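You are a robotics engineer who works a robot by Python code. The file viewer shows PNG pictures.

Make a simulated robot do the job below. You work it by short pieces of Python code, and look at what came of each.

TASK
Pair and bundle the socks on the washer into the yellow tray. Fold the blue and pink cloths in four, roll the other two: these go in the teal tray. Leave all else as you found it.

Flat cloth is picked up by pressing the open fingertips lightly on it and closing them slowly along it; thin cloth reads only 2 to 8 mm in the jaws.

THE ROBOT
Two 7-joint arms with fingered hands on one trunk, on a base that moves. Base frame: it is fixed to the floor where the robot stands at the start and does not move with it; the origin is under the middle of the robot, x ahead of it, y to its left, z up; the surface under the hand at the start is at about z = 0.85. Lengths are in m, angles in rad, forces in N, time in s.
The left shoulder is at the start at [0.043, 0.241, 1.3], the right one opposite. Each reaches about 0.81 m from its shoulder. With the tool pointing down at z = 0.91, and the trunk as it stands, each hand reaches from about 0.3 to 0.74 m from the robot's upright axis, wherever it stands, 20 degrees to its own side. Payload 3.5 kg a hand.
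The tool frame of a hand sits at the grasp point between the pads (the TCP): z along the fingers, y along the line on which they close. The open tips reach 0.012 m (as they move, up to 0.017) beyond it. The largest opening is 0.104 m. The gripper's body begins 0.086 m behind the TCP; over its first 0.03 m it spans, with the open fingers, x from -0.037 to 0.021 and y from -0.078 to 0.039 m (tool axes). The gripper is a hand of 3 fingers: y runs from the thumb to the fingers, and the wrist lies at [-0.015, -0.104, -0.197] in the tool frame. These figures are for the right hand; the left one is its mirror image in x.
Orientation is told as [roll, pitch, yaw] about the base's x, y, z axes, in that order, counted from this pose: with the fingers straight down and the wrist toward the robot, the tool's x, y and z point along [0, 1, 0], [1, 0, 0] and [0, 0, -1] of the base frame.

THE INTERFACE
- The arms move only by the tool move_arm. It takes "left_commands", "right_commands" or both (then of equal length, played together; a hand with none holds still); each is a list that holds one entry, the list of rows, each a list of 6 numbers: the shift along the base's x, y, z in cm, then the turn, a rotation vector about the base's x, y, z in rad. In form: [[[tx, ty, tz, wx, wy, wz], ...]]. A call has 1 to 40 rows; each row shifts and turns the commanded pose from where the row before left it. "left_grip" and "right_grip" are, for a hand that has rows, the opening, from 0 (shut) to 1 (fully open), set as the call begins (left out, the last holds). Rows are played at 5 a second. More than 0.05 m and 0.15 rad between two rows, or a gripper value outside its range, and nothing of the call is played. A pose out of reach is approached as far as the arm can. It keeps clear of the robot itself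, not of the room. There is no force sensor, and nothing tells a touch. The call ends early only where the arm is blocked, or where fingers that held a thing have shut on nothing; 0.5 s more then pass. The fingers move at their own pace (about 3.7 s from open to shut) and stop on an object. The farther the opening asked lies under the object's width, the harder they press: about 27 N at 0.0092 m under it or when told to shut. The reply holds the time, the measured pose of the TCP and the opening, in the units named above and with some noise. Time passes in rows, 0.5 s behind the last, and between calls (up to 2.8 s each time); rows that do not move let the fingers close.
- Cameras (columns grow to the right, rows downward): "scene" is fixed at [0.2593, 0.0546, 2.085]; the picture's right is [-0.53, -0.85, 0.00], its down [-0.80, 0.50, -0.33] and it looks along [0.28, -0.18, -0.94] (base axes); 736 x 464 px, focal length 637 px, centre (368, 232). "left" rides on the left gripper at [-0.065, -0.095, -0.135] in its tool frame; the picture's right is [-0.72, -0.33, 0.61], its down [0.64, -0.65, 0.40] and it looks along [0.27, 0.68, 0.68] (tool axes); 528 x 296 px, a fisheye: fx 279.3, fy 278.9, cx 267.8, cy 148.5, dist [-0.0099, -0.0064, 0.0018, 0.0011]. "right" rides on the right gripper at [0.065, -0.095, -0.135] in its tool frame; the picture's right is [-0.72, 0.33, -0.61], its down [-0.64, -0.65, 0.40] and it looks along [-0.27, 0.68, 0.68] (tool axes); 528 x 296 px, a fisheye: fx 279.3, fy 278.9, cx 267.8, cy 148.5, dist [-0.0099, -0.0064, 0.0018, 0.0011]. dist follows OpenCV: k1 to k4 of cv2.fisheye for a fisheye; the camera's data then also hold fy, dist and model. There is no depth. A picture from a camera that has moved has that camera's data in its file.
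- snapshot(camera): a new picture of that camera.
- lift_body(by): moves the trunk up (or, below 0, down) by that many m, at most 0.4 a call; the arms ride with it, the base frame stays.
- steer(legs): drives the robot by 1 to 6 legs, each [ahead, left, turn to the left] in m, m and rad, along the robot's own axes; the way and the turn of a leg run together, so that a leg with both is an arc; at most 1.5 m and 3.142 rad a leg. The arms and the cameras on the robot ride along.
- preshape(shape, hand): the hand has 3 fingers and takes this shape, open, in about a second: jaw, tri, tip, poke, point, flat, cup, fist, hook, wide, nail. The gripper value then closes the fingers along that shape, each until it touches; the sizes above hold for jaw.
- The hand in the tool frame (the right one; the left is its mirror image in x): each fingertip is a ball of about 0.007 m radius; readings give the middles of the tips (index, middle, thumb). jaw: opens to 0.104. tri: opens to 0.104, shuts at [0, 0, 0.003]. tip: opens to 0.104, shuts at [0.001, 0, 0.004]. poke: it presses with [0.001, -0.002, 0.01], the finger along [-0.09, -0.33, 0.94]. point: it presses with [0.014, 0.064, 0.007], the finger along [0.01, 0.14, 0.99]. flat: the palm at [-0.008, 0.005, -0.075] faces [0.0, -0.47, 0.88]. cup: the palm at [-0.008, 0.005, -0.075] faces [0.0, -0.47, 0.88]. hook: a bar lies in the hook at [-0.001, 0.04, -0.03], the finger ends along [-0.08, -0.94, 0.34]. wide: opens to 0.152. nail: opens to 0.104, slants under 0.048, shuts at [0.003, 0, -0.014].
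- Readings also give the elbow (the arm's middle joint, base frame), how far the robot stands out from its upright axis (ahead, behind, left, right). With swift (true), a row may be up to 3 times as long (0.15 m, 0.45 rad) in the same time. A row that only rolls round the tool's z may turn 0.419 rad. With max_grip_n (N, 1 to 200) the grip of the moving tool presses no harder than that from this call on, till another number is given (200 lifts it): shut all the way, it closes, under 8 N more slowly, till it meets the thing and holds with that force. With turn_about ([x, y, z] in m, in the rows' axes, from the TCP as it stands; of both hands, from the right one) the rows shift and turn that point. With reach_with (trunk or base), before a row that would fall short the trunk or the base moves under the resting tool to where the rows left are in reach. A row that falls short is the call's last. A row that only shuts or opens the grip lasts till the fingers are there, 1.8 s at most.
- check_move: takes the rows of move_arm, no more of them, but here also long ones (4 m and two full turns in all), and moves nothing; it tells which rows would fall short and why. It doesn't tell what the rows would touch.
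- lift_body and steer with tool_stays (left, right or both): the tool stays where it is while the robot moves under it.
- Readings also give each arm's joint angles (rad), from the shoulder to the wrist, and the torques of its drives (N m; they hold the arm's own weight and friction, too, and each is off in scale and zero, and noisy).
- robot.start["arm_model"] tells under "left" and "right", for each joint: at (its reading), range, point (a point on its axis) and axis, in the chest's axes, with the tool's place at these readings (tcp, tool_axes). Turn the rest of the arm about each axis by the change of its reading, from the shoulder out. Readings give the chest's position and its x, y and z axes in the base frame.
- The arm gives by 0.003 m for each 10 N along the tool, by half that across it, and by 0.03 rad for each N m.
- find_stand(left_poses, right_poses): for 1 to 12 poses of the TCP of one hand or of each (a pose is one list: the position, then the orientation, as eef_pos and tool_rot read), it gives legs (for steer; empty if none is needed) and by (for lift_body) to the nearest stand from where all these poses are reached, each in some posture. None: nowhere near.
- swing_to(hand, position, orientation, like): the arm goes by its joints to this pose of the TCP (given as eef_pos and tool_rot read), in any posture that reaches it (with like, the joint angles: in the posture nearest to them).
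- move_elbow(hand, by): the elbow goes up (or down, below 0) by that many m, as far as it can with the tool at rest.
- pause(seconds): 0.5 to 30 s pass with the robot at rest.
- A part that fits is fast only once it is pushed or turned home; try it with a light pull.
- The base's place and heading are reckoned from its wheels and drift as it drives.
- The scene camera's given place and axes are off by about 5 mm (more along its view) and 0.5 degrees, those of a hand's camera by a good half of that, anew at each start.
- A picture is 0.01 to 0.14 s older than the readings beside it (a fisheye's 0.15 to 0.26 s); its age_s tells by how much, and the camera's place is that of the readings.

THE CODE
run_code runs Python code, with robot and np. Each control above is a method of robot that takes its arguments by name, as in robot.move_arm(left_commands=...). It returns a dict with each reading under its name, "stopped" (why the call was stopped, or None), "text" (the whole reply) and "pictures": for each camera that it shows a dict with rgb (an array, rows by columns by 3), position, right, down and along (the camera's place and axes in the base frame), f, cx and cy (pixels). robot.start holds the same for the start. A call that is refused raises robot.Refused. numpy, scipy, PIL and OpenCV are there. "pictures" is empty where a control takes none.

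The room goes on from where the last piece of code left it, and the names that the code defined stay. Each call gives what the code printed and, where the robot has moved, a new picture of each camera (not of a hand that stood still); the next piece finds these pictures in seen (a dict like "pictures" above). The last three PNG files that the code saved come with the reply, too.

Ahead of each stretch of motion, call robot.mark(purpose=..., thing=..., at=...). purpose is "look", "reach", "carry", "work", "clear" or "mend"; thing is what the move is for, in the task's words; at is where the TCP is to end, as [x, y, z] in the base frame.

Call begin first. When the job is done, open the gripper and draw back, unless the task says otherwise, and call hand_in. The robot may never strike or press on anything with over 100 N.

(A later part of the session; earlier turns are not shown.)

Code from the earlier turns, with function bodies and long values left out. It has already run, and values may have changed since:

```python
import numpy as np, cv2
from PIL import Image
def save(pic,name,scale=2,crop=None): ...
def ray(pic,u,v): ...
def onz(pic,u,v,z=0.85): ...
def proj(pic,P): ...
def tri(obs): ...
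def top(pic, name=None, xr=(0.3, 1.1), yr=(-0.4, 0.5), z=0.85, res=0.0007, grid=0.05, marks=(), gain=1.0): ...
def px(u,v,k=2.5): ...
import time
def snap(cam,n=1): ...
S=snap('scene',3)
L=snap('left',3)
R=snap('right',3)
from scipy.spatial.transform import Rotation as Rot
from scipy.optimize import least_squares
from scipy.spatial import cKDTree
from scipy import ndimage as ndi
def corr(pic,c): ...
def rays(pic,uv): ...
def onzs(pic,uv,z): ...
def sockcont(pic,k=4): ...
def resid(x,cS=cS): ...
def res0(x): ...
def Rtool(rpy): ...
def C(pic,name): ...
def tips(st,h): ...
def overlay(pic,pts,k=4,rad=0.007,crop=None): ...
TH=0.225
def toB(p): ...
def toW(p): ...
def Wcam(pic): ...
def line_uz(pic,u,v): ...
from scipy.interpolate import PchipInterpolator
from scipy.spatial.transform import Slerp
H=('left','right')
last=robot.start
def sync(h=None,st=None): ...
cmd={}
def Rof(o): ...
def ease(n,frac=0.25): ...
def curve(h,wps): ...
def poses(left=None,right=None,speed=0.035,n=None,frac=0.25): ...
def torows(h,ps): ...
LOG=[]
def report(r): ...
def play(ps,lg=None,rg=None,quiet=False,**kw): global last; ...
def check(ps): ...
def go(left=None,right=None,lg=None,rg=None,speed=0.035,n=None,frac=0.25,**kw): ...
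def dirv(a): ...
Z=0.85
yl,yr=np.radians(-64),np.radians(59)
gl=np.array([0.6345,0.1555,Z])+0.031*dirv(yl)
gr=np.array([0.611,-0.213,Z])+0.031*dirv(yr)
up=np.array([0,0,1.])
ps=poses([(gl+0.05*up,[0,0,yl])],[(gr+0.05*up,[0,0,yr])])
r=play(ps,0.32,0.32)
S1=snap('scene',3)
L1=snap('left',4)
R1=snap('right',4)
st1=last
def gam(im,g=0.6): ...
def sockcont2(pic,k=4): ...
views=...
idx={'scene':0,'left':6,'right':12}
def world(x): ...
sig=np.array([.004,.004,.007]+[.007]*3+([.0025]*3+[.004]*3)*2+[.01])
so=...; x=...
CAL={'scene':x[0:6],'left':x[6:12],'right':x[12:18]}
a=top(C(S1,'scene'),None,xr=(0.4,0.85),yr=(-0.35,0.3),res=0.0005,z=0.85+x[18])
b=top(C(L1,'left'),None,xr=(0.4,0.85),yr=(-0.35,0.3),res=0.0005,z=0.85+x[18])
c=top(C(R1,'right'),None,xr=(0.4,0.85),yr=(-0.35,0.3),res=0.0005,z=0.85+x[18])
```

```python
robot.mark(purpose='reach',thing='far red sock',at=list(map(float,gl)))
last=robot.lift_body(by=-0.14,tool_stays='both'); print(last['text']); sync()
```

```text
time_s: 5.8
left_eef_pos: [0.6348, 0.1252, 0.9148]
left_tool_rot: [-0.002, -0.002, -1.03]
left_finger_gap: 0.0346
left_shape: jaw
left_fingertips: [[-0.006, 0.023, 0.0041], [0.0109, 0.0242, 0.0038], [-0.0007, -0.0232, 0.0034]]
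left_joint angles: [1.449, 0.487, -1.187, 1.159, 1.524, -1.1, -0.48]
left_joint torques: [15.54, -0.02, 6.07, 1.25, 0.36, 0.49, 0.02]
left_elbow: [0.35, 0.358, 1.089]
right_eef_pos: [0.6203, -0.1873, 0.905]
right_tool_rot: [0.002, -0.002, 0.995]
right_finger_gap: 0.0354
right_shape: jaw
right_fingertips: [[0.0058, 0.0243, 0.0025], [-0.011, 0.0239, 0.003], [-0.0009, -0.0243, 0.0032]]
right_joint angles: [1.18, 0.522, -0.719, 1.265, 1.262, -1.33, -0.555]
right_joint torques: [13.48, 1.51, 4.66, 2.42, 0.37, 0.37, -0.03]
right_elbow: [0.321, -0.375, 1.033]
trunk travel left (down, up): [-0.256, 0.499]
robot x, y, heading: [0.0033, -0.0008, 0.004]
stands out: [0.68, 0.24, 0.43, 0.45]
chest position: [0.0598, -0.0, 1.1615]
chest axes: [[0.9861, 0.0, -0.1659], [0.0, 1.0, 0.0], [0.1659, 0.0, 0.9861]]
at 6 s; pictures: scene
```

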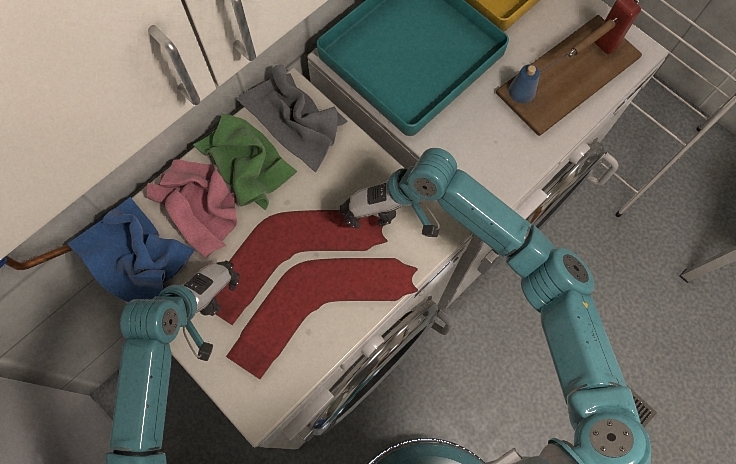

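```python
AM=robot.start['arm_model']
def fk(h,q,full=False):
    m=AM[h]; Rm=np.eye(3); t=np.zeros(3); pts=[];axs=[]
    for i in range(7):
        a=np.array(m['axis'][i]);a/=np.linalg.norm(a);p=np.array(m['point'][i])
        pts.append(Rm@p+t);axs.append(Rm@a)
        Ri=Rot.from_rotvec(a*(q[i]-m['at'][i])).as_matrix()
        t=t+Rm@(p-Ri@p);Rm=Rm@Ri
    p=Rm@np.array(m['tcp'])+t; Rt=Rm@np.array(m['tool_axes']).T
    return (p,Rt,np.array(pts),np.array(axs)) if full else (p,Rt)
def chest(st): return np.array(st['chest position']),np.array(st['chest axes']).T
def jac(h,st):
    c,Rc=chest(st);p,Rt,pts,axs=fk(h,st[h+'_joint angles'],True)
    return np.vstack([Rc@np.cross(axs,p-pts).T,Rc@axs.T])
def dforce(h,a,b):
    J=jac(h,b)[:3]; dt=np.array(b[h+'_joint torques'])-np.array(a[h+'_joint torques'])
    return -np.linalg.lstsq(J.T,dt,rcond=None)[0]
for h in H:
    c,Rc_=chest(last);p,Rt=fk(h,last[h+'_joint angles']);print(c+Rc_@p,last[h+'_eef_pos'])
def safe(ps):
    t=check(ps)
    if 'short' in t or 'would' in t: raise RuntimeError(t)
    return ps
def go(left=None,right=None,lg=None,rg=None,speed=0.035,n=None,frac=0.25,**kw):
    return play(safe(poses(left,right,speed,n,frac)),lg,rg,**kw)
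gl=np.array([0.630,0.158,Z])+0.031*dirv(yl)
gr=np.array([0.608,-0.211,Z])+0.031*dirv(yr)
robot.mark(purpose='reach',thing='far red sock',at=list(map(float,gl+0.01*up)))
ra=go([(gl+0.03*up,[0,0,yl]),(gl+0.016*up,None)],[(gr+0.03*up,[0,0,yr]),(gr+0.016*up,None)],speed=0.015)
rb=go([(gl+0.0105*up,None)],[(gr+0.0105*up,None)],n=2)
for h in H: print(h,dforce(h,ra,rb),rb[h+'_fingertips'])
```

```text
[0.6349 0.1248 0.915 ] [0.6348, 0.1252, 0.9148]
[ 0.6203 -0.1871  0.9045] [0.6203, -0.1873, 0.905]
t 7.1 stopped None
  l [0.644  0.1306 0.8662] W [ 0.6569 -0.0164] err mm [0.4 0.5 0.2] rot [ 0.     0.    -0.002] gap 0.0346 tipz [0.8621 0.8624 0.8628] tq [16.15, 0.23, 5.63, 1.94, 0.36, 0.44, 0.02]
  r [ 0.6241 -0.1838  0.866 ] W [ 0.5674 -0.3184] err mm [0.1 0.6 0. ] rot [ 0.001 -0.003  0.   ] gap 0.0354 tipz [0.8635 0.8631 0.8628] tq [13.4, 1.49, 4.52, 2.64, 0.37, 0.38, -0.02]
  rows 5 wall 3 s
t 7.9 stopped None
  l [0.6438 0.1306 0.8624] W [ 0.6567 -0.0163] err mm [0.2 0.5 1.9] rot [ 0.001 -0.002  0.   ] gap 0.0347 tipz [0.8583 0.8586 0.859 ] tq [14.51, 0.31, 3.8, 1.71, 0.15, 0.1, 0.02]
  r [ 0.624  -0.1837  0.8625] W [ 0.5673 -0.3183] err mm [0.  0.7 2. ] rot [ 0.002 -0.006  0.   ] gap 0.0304 tipz [0.8586 0.8596 0.8607] tq [11.53, 2.4, 3.77, 2.3, 0.12, -0.04, -0.02]
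  rows 2 wall 9 s
left [ 0.9669 -0.1282  3.0345] [[-0.006, 0.023, 0.0041], [0.0109, 0.0242, 0.0038], [-0.0007, -0.0232, 0.0034]]
right [2.048 1.311 1.949] [[0.0062, 0.0211, 0.004], [-0.0114, 0.0216, 0.0031], [-0.0001, -0.0181, 0.0017]]
at 8 s; pictures: scene, right, left
```

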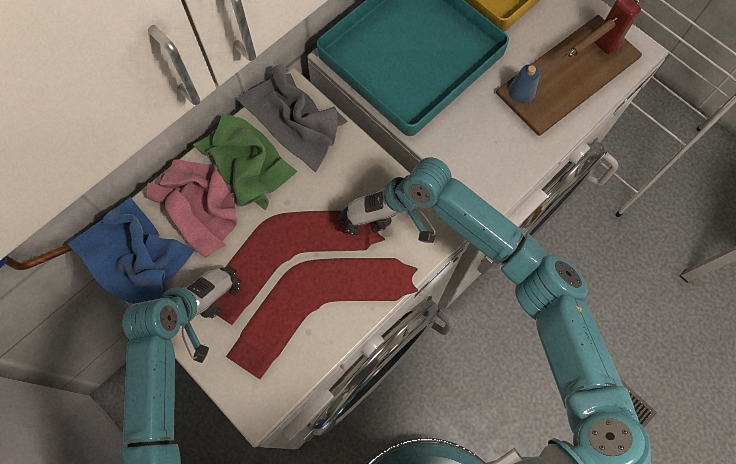

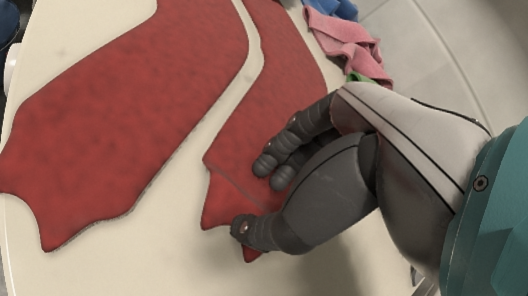

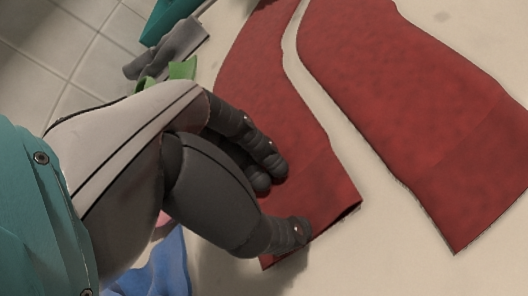

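```python
robot.mark(purpose='work',thing='far red sock (pinch cuff and toe)',at=list(map(float,gl+0.011*up)))
r=go([(gl+0.011*dirv(yl)+0.0112*up,None)],[(gr+0.010*dirv(yr)+0.0112*up,None)],lg=0,rg=0,n=6,frac=0)
print(r['text'])
def hv(name='h.png',k=3,cams=('left','right'),crop=None,g=0.7):
    ims=[]
    for c in cams:
        im=snap(c,2)['rgb']
        if crop: im=im[crop[1]:crop[3],crop[0]:crop[2]]
        ims.append(cv2.resize(gam(im,g),None,fx=k,fy=k,interpolation=cv2.INTER_CUBIC))
    Image.fromarray(np.hstack(ims) if crop else np.vstack(ims)).save(name)
hv(k=4,crop=(150,90,380,296))
```

```text
t 9.7 stopped None
  l [0.6487 0.1199 0.8633] W [ 0.6591 -0.0279] err mm [ 0.3 -0.4  2.1] rot [ 0.001 -0.002 -0.002] gap 0.0 tipz [0.86   0.8593 0.8592] tq [13.82, 0.2, 3.6, 1.39, 0.06, 0.24, 0.01]
  r [ 0.6291 -0.1756  0.8616] W [ 0.5741 -0.3115] err mm [-0.   0.3  0.4] rot [ 0.001 -0.003  0.   ] gap 0.0052 tipz [0.8601 0.8586 0.8628] tq [13.11, 1.52, 3.62, 2.14, 0.1, 0.24, -0.02]
  rows 6 wall 23 s
time_s: 9.7
left_eef_pos: [0.6487, 0.1199, 0.8633]
left_tool_rot: [0.002, 0.0, -1.119]
left_finger_gap: 0.0
left_shape: jaw
left_fingertips: [[-0.006, 0.0045, 0.0033], [0.0108, 0.002, 0.004], [0.0003, -0.0105, 0.0041]]
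left_joint angles: [1.388, 0.365, -1.159, 0.906, 1.567, -1.079, -0.754]
left_joint torques: [13.82, 0.2, 3.6, 1.39, 0.06, 0.24, 0.01]
left_elbow: [0.357, 0.324, 1.069]
right_eef_pos: [0.6291, -0.1756, 0.8616]
right_tool_rot: [-0.002, -0.002, 1.03]
right_finger_gap: 0.0052
right_shape: jaw
right_fingertips: [[0.012, 0.005, 0.0015], [-0.0109, 0.0088, 0.003], [0.0002, -0.0011, -0.0012]]
right_joint angles: [1.148, 0.456, -0.737, 1.14, 1.248, -1.255, -0.672]
right_joint torques: [13.11, 1.52, 3.62, 2.14, 0.1, 0.24, -0.02]
right_elbow: [0.323, -0.356, 1.021]
left joints allow a turn about the tool's z of: [0.349, -2.443]
right joints allow a turn about the tool's z of: [2.618, -0.524]
trunk travel left (down, up): [-0.256, 0.499]
robot x, y, heading: [0.0033, -0.0008, 0.004]
stands out: [0.69, 0.24, 0.4, 0.43]
chest position: [0.059, -0.0001, 1.1615]
chest axes: [[0.9863, 0.0, -0.1651], [0.0, 1.0, 0.0001], [0.1651, -0.0001, 0.9863]]
at 10 s; pictures: scene, right, left, h.png
```

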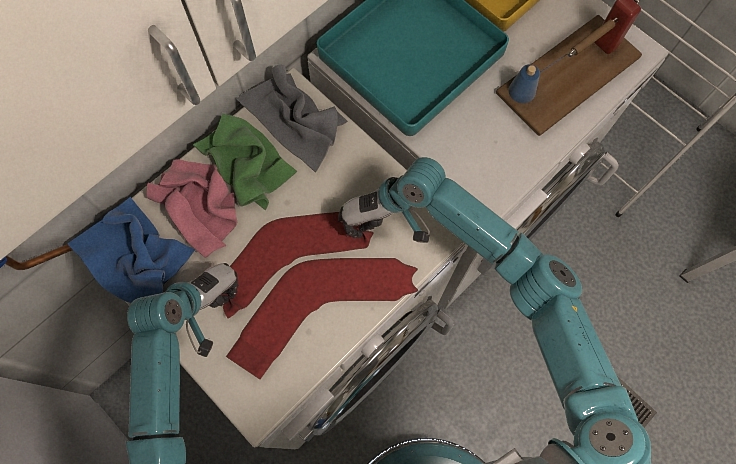

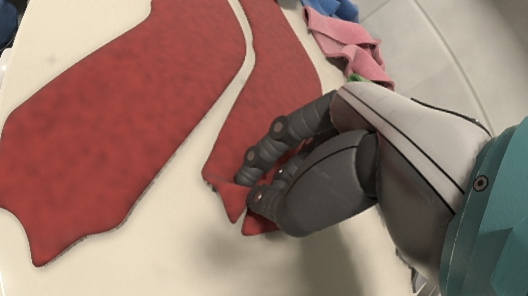

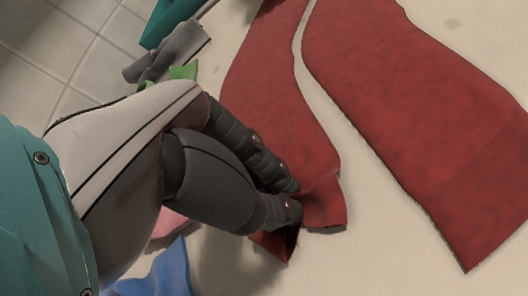

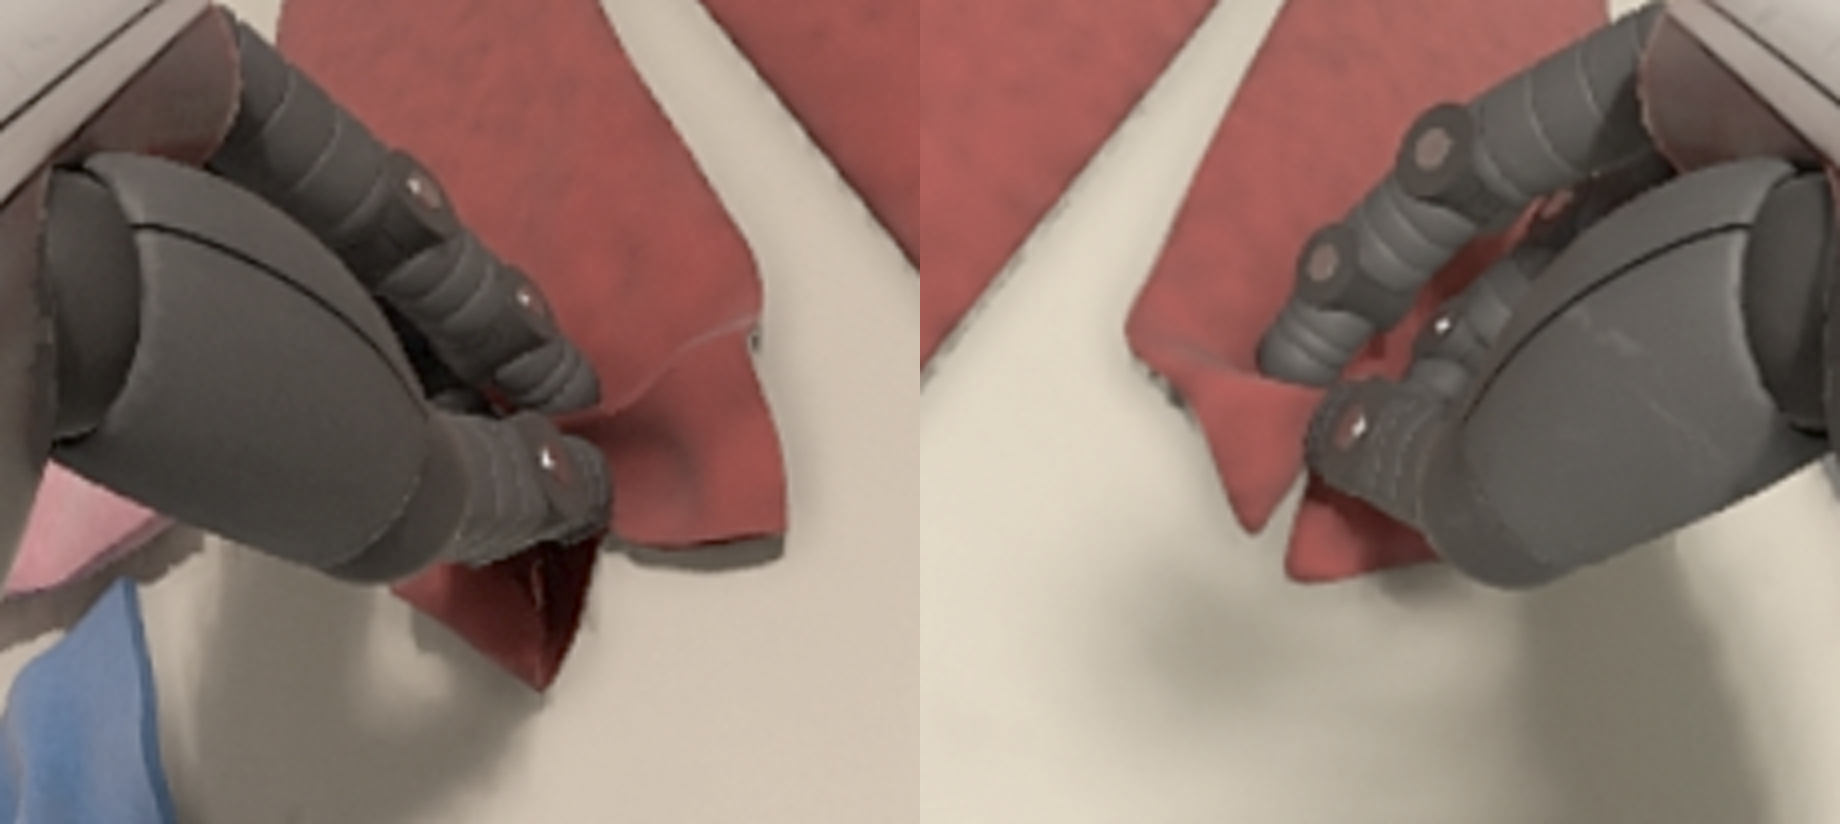

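```python
def sv(name='t.png',xr=(0.38,1.0),yr=(-0.55,0.18),res=0.0006,z=0.852,n=2,**kw):
    global SS
    SS=Wcam(C(snap('scene',n),'scene')); return top(SS,name,xr=xr,yr=yr,res=res,z=z,gain=1.25,**kw)
sh=np.array([-0.119,0.003,0])
tl=gl+0.016*dirv(yl)+sh; tr=gr+0.016*dirv(yr)+sh
robot.mark(purpose='carry',thing='far red sock onto its mate',at=list(map(float,tl+0.018*up)))
pl,pr=cmd['left'][0],cmd['right'][0]
ex=np.array([1.,0,0])
r=go([(pl+0.04*up-0.002*ex,None),(pl+0.095*up-0.025*ex,None),(tl+0.095*up+0.055*ex,None)],[(pr+0.04*up-0.002*ex,None),(pr+0.095*up-0.025*ex,None),(tr+0.095*up+0.055*ex,None)],speed=0.02)
sv()
```

```text
t 12.1 stopped None
  l [0.5862 0.1191 0.9446] W [ 0.598  -0.0147] err mm [-0.4  0.3 -0.4] rot [ 0.001 -0.002  0.   ] gap 0.0 tipz [0.9413 0.9412 0.9418] tq [14.89, 1.07, 6.82, 1.85, 0.29, 0.38, 0.09]
  r [ 0.5688 -0.1678  0.9441] W [ 0.517  -0.2905] err mm [ 0.6 -0.1 -0.9] rot [ 0.    -0.004 -0.002] gap 0.0021 tipz [0.9408 0.9396 0.9441] tq [12.33, 2.49, 5.16, 2.23, 0.35, 0.46, -0.01]
  rows 9 wall 33 s
at 12 s; pictures: scene, right, left, t.png
```

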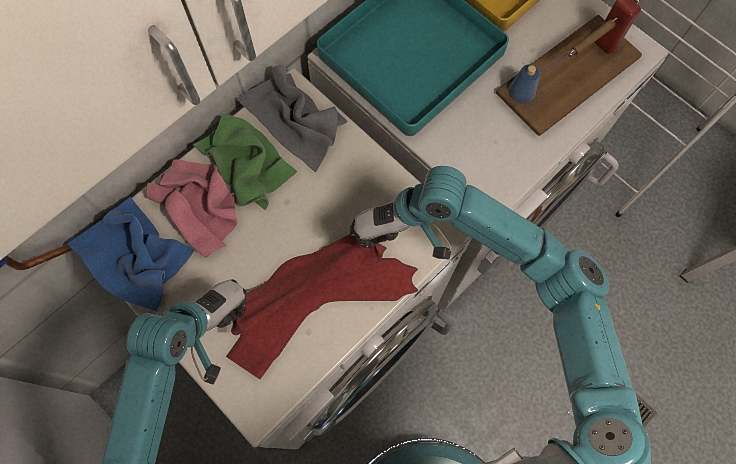

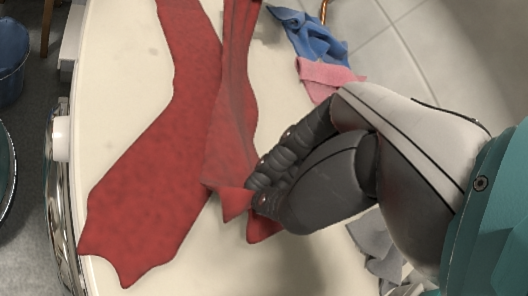

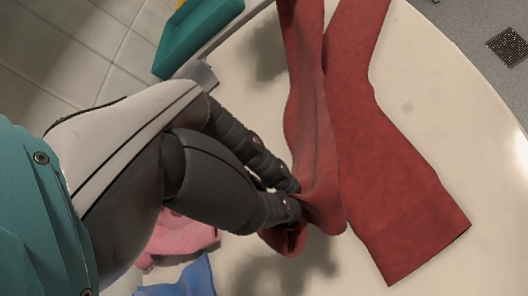

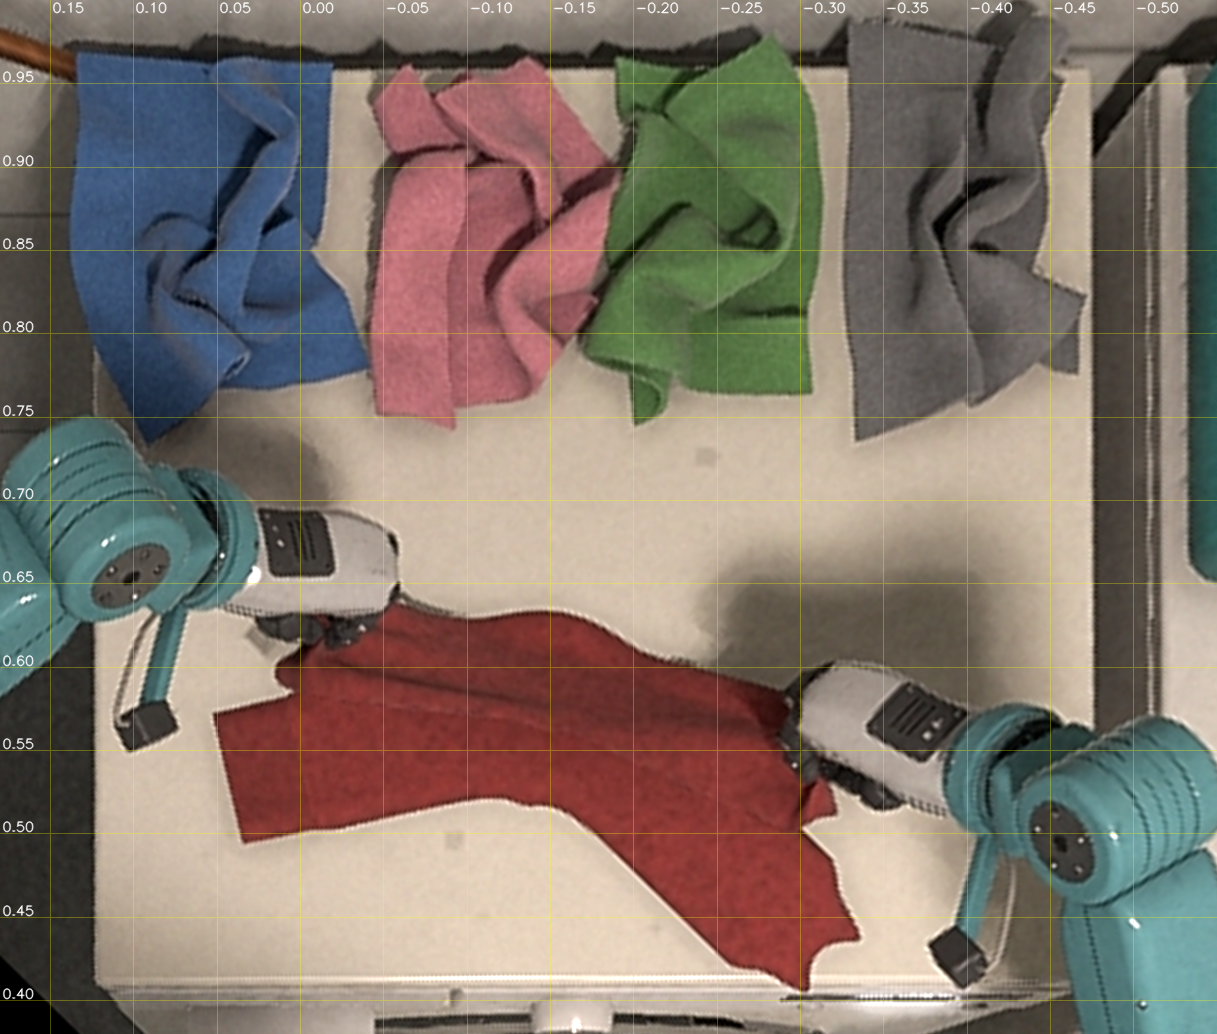

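```python
r=go([(tl+0.066*up+0.035*ex,None),(tl+0.04*up+0.014*ex,None),(tl+0.02*up,None)],[(tr+0.066*up+0.035*ex,None),(tr+0.04*up+0.014*ex,None),(tr+0.02*up,None)],speed=0.017)
sv()
```

```text
t 14.4 stopped None
  l [0.5311 0.1195 0.8692] W [ 0.5444 -0.002 ] err mm [-0.5  0.7 -0.8] rot [ 0.001 -0.002  0.   ] gap 0.0 tipz [0.8659 0.8658 0.8661] tq [12.35, 0.52, 6.57, 1.27, 0.27, 0.4, 0.01]
  r [ 0.5134 -0.1677  0.8696] W [ 0.463 -0.278] err mm [ 0.2  0.  -0.4] rot [ 0.    -0.004 -0.002] gap 0.0021 tipz [0.8663 0.8651 0.8696] tq [10.77, 3.29, 5.09, 2.13, 0.31, 0.27, -0.01]
  rows 7 wall 32 s
at 14 s; pictures: scene, right, left, t.png
```

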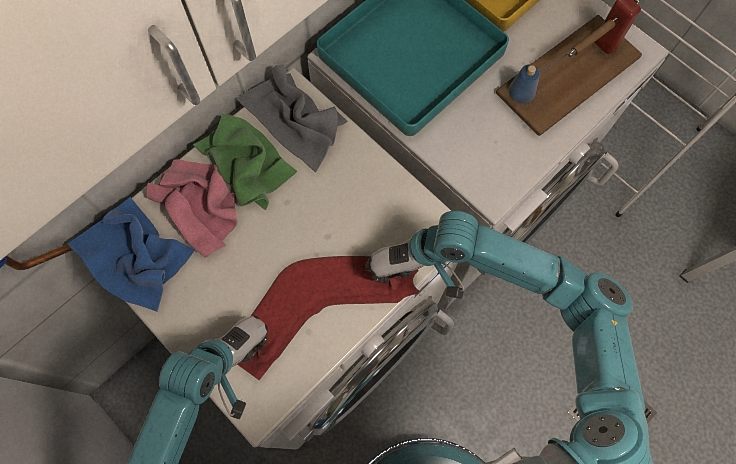

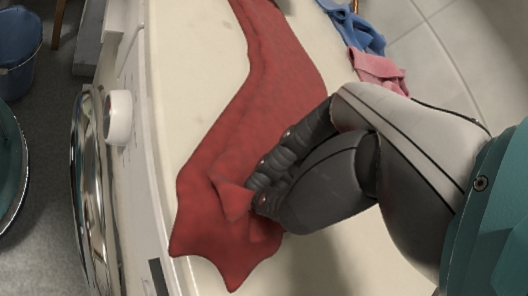

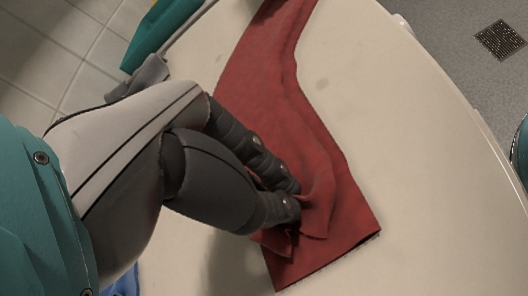

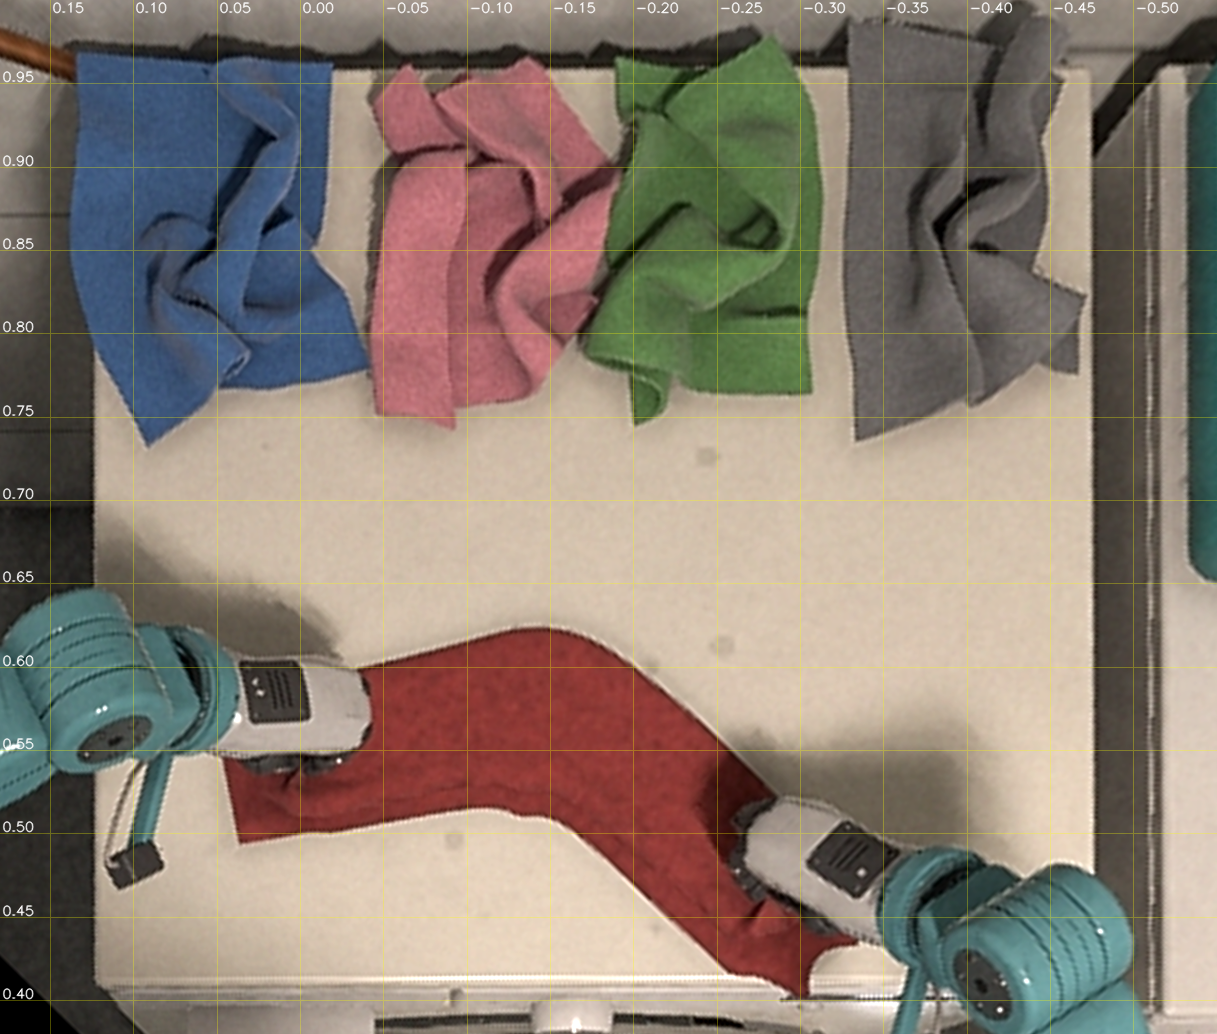

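```python
robot.mark(purpose='clear',thing='upper red sock',at=list(map(float,tr-0.02*dirv(yr)+0.045*up)))
n=6
ps={'left':[(tl-0.016*dirv(yl)*(i+1)/n+0.016*up,Rtool([0,0,yl])) for i in range(n)]+[(tl-0.018*dirv(yl)+h*up,Rtool([0,0,yl])) for h in (0.022,0.035,0.045)],
    'right':[(tr-0.016*dirv(yr)*(i+1)/n+0.016*up,Rtool([0,0,yr])) for i in range(n)]+[(tr-0.018*dirv(yr)+h*up,Rtool([0,0,yr])) for h in (0.022,0.035,0.045)]}
r=play(safe(ps),0.36,0.36)
sv(xr=(0.38,0.7),yr=(-0.45,0.15),res=0.0005)
hv(k=3,crop=(60,40,450,296))
```

```text
t 16.7 stopped None
  l [0.5235 0.1354 0.8942] W [0.5405 0.0152] err mm [-0.2  0.5 -0.8] rot [ 0.001 -0.002  0.   ] gap 0.0363 tipz [0.8898 0.89   0.8925] tq [12.87, 1.25, 7.0, 1.24, 0.2, 0.49, 0.04]
  r [ 0.5036 -0.1837  0.8942] W [ 0.4499 -0.2914] err mm [-0.3 -0.6 -0.8] rot [ 0.001 -0.003 -0.002] gap 0.0379 tipz [0.8902 0.8905 0.8907] tq [10.33, 3.55, 5.35, 2.02, 0.26, 0.46, -0.01]
  rows 9 wall 39 s
at 17 s; pictures: scene, right, left, t.png
```

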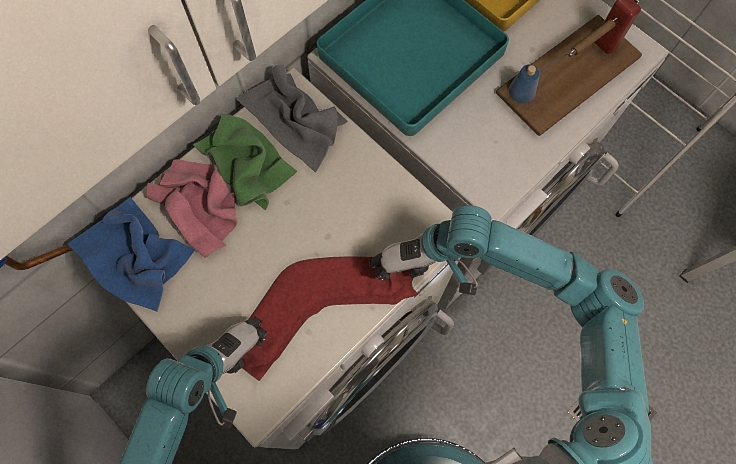

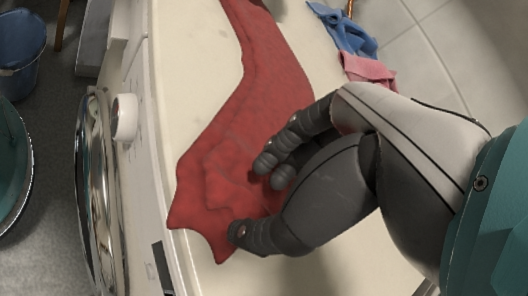

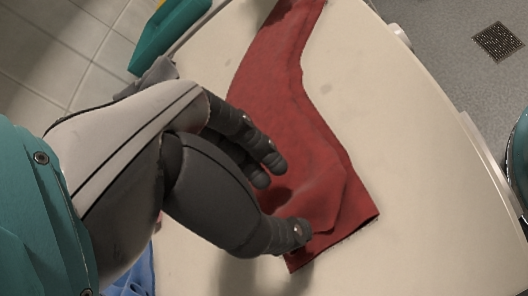

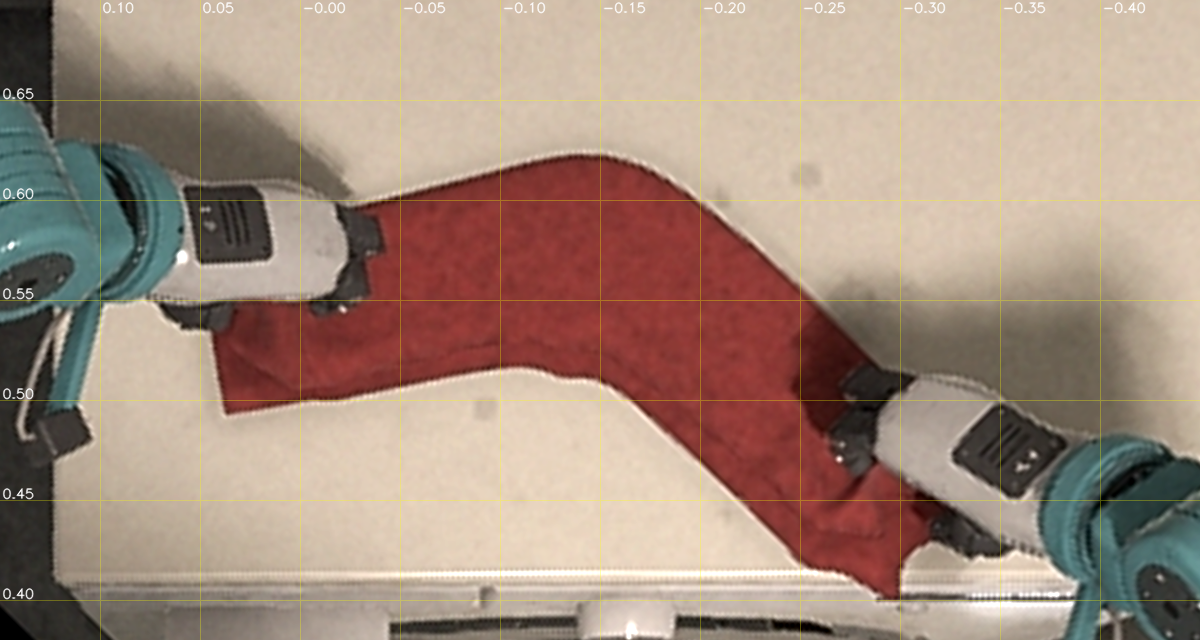

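```python
def hc(h,n=3): return Wcam(C(snap(h,n),h))
def enh(im,g=0.7):
    lab=cv2.cvtColor(im,cv2.COLOR_RGB2LAB); lab[...,0]=cv2.createCLAHE(3.0,(4,4)).apply(lab[...,0]); return cv2.cvtColor(lab,cv2.COLOR_LAB2RGB)
Rw=hc('right',4);Rw['rgb']=enh(Rw['rgb']);Lw=hc('left',4);Lw['rgb']=enh(Lw['rgb'])
top(Rw,'a.png',xr=(0.38,0.65),yr=(-0.38,-0.1),res=0.0003,z=0.854,grid=0.02,marks=toW(tips(last,'right')))
top(Lw,'b.png',xr=(0.42,0.68),yr=(-0.3,0.08),res=0.0003,z=0.854,grid=0.02,marks=toW(tips(last,'left')))
```

```text
at 17 s; pictures: a.png, b.png
```

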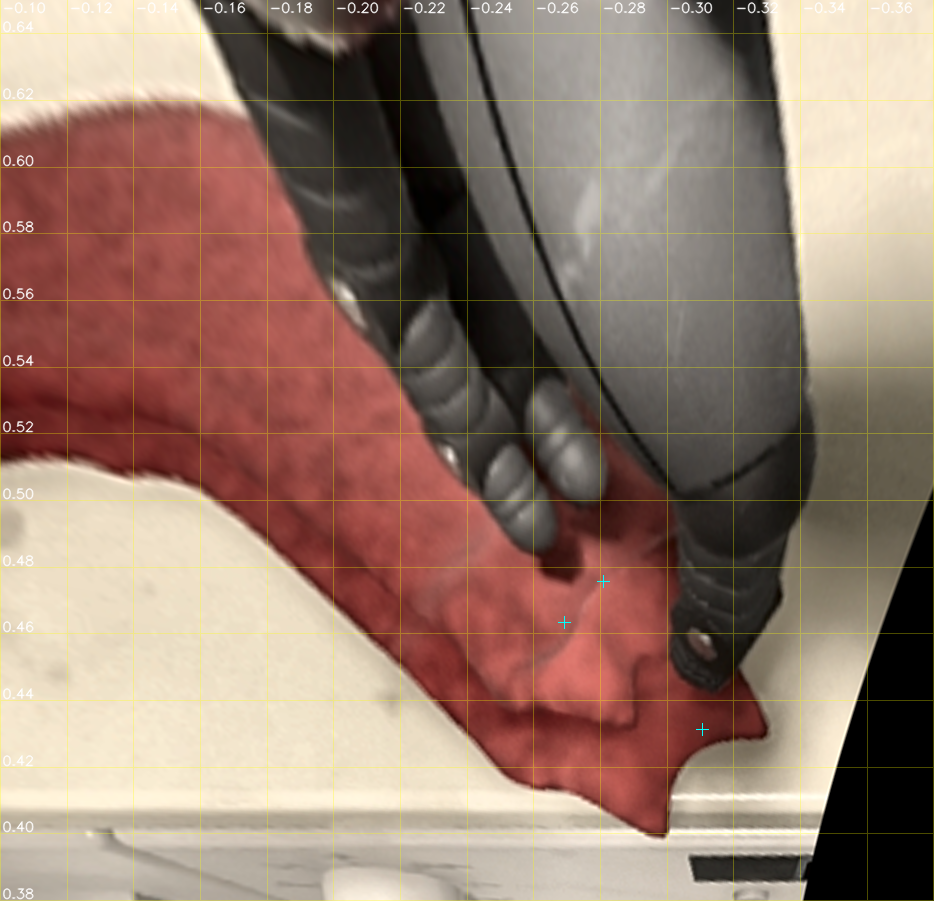

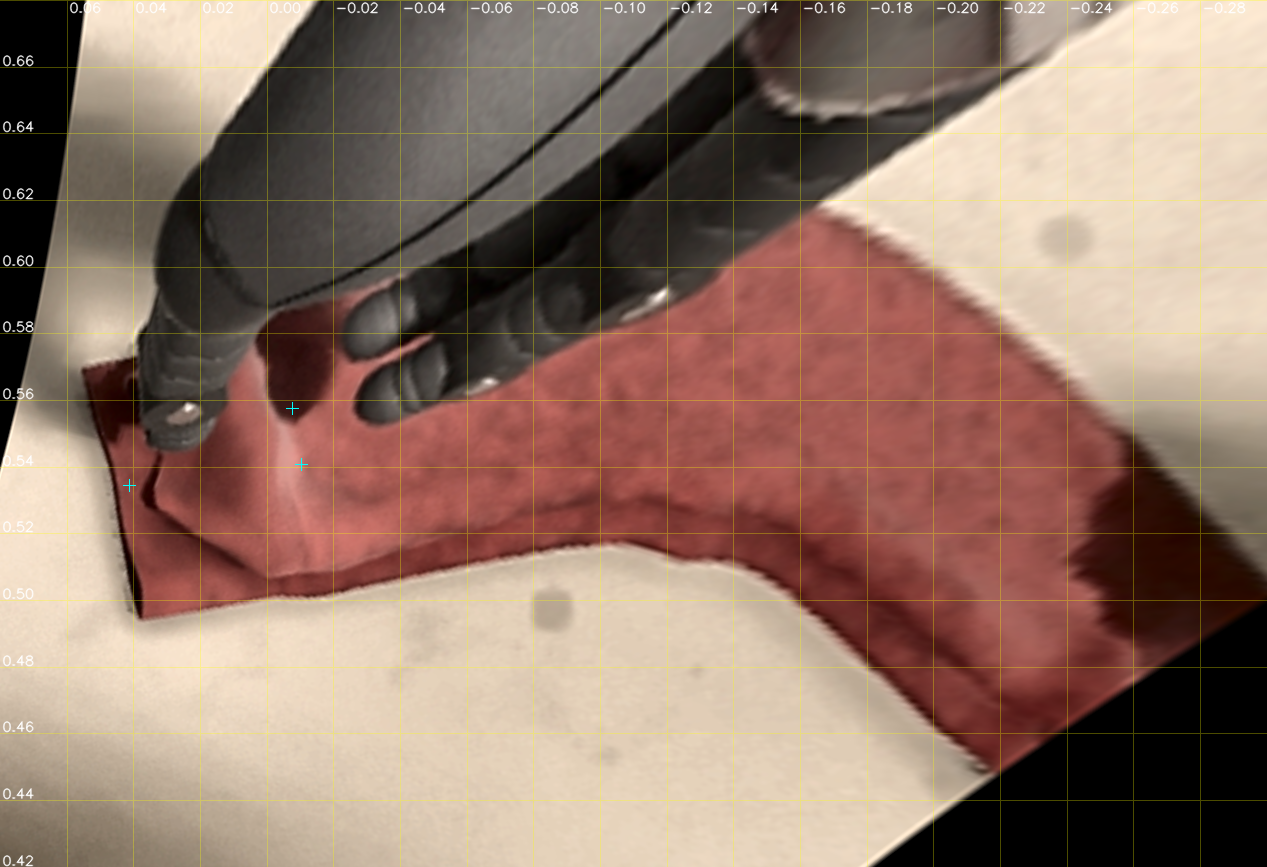

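```python
def PW(u,v,z,yaw=0,tilt=0,roll=0):
    return (toB([u,v,z]),Rtool([np.radians(roll),np.radians(tilt),np.radians(yaw)+TH]))
def dW(yaw): return np.array([np.cos(np.radians(yaw)),np.sin(np.radians(yaw))])
def lin(a,b,n,ease_=False):
    s=Slerp([0,1],Rot.from_matrix([a[1],b[1]])); ts=ease(n) if ease_ else (np.arange(n)+1)/n
    return [(a[0]+(b[0]-a[0])*t,s(min(t,1)).as_matrix()) for t in ts]
yw=46; d=dW(yw); g=np.array([0.433,-0.303])+0.026*d
robot.mark(purpose='reach',thing='toes of the paired socks',at=list(map(float,PW(*g,0.862)[0])))
r=go([PW(0.55,0.05,0.92,-70),PW(0.55,0.13,0.95,-60)],[PW(*g,0.875,yw),PW(*g,0.8615,yw)],speed=0.02)
robot.mark(purpose='work',thing='roll the paired socks')
g2=g+0.016*d
r=play({'right':lin(cmd['right'],PW(*g2,0.8615,yw),7)},rg=0,max_grip_n=12); print(r['right_fingertips'])
hv(k=4,cams=('right',),crop=(100,60,400,296))
```

```text
t 18.6 stopped stopped in row 7 (left hand): the arm was blocked; the commanded pose is now the measured one
  l [0.5204 0.2005 0.9338] W [0.552  0.0793] err mm [ 13.3 -48.9 -16.2] rot [ 0.003 -0.    -0.105] gap 0.0365 tipz [0.9293 0.9311 0.9322] tq [11.44, 1.84, 7.14, 1.01, 0.11, 0.49, -0.01]
  r [ 0.5035 -0.1768  0.8668] W [ 0.4514 -0.2847] err mm [ 0.4 -0.3  5.3] rot [ 0.001 -0.003  0.   ] gap 0.0384 tipz [0.8628 0.8631 0.8633] tq [10.27, 3.36, 5.07, 2.28, 0.24, 0.37, 0.03]
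  rows 9 wall 9 s
time_s: 18.6
left_eef_pos: [0.5204, 0.2005, 0.9338]
left_tool_rot: [0.002, 0.002, -0.927]
left_finger_gap: 0.0365
left_shape: jaw
left_fingertips: [[-0.0055, 0.025, 0.0044], [0.0111, 0.0268, 0.0027], [0.0001, -0.0269, 0.0017]]
left_joint angles: [1.346, 0.976, -1.152, 1.854, 1.459, -1.073, -0.122]
left_joint torques: [11.44, 1.84, 7.14, 1.01, 0.11, 0.49, -0.01]
left_elbow: [0.26, 0.476, 1.096]
right_eef_pos: [0.5035, -0.1768, 0.8668]
right_tool_rot: [-0.002, -0.002, 1.028]
right_finger_gap: 0.0384
right_shape: jaw
right_fingertips: [[0.0057, 0.0253, 0.004], [-0.0108, 0.0263, 0.0038], [0.0002, -0.0268, 0.0034]]
right_joint angles: [0.845, 0.747, -0.67, 1.848, 1.204, -1.271, -0.309]
right_joint torques: [10.27, 3.36, 5.07, 2.28, 0.24, 0.37, 0.03]
right_elbow: [0.243, -0.432, 0.991]
left joints allow a turn about the tool's z of: [2.793, -2.967]
right joints allow a turn about the tool's z of: [1.571, -2.793]
trunk travel left (down, up): [-0.256, 0.498]
robot x, y, heading: [0.0033, -0.0008, 0.004]
stands out: [0.57, 0.24, 0.55, 0.51]
chest position: [0.0594, -0.0005, 1.1617]
chest axes: [[0.9862, 0.0001, -0.1654], [0.0, 1.0, 0.0005], [0.1654, -0.0005, 0.9862]]
stopped in row 7 (left hand): the arm was blocked; the commanded pose is now the measured one
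Traceback (most recent call last):
  File "code17", line 10, in <module>
    r=go([PW(0.55,0.05,0.92,-70),PW(0.55,0.13,0.95,-60)],[PW(*g,0.875,yw),PW(*g,0.8615,yw)],speed=0.02)
  File "code11", line 26, in go
    return play(safe(poses(left,right,speed,n,frac)),lg,rg,**kw)
  File "code7", line 65, in play
    print(r['text']); raise RuntimeError('stopped: %s'%r['stopped'])
                      ^^^^^^^^^^^^^^^^^^^^^^^^^^^^^^^^^^^^^^^^^^^^^^
RuntimeError: stopped: stopped in row 7 (left hand): the arm was blocked; the commanded pose is now the measured one
at 19 s; pictures: scene, right, left
```

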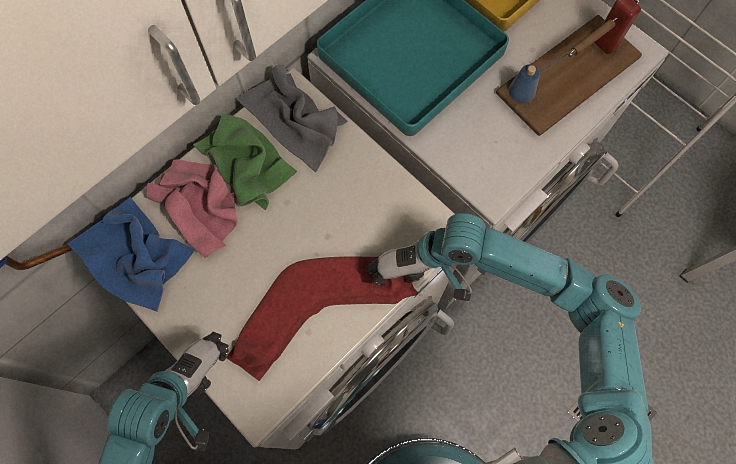

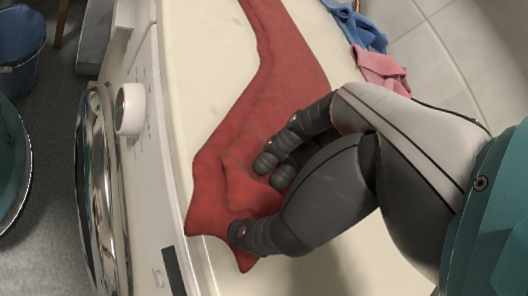

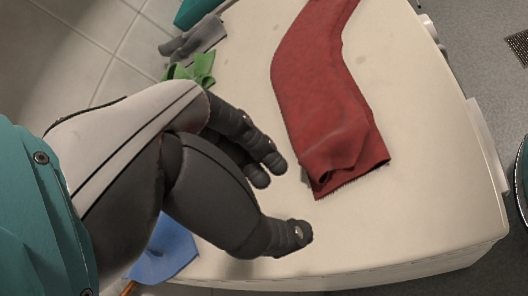

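```python
sync()
Sw=Wcam(C(S,'scene'))
for uv in [px(229,989),px(300,1070),px(370,1155),px(390,845),px(0,938)]:
    print(uv,[onz(Sw,*uv,z).round(3) for z in (0,0.1,0.85,1.2)])
print('elbow W',toW(last['left_elbow']))
c,Rc_=chest(last);p,Rt,pts,axs=fk('left',last['left_joint angles'],True); print(toW(c+pts@Rc_.T))
save(gam(S['rgb']),'a.png',4,crop=(0,220,330,464))
save(gam(L['rgb']),'b.png',3)
```

```text
(91.3, 395.3) [array([0.985, 0.474, 0.   ]), array([0.95 , 0.451, 0.1  ]), array([0.692, 0.279, 0.85 ]), array([0.571, 0.198, 1.2  ])]
(119.7, 427.7) [array([0.844, 0.47 , 0.   ]), array([0.816, 0.447, 0.1  ]), array([0.608, 0.276, 0.85 ]), array([0.512, 0.197, 1.2  ])]
(147.7, 461.7) [array([0.704, 0.47 , 0.   ]), array([0.683, 0.447, 0.1  ]), array([0.526, 0.276, 0.85 ]), array([0.452, 0.197, 1.2  ])]
(155.7, 337.7) [array([0.987, 0.216, 0.   ]), array([0.953, 0.205, 0.1  ]), array([0.693, 0.126, 0.85 ]), array([0.572, 0.089, 1.2  ])]
(-0.3, 374.9) [array([1.24 , 0.644, 0.   ]), array([1.193, 0.612, 0.1  ]), array([0.843, 0.379, 0.85 ]), array([0.679, 0.27 , 1.2  ])]
elbow W [0.3596 0.406  1.096 ]
[[0.1157 0.151  1.1585]
 [0.1307 0.2163 1.1585]
 [0.193  0.2789 1.1393]
 [0.3594 0.4052 1.0967]
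 [0.4285 0.3425 1.1044]
 [0.5227 0.1805 1.1315]
 [0.5362 0.1503 1.0876]]
at 19 s; pictures: a.png, b.png
```

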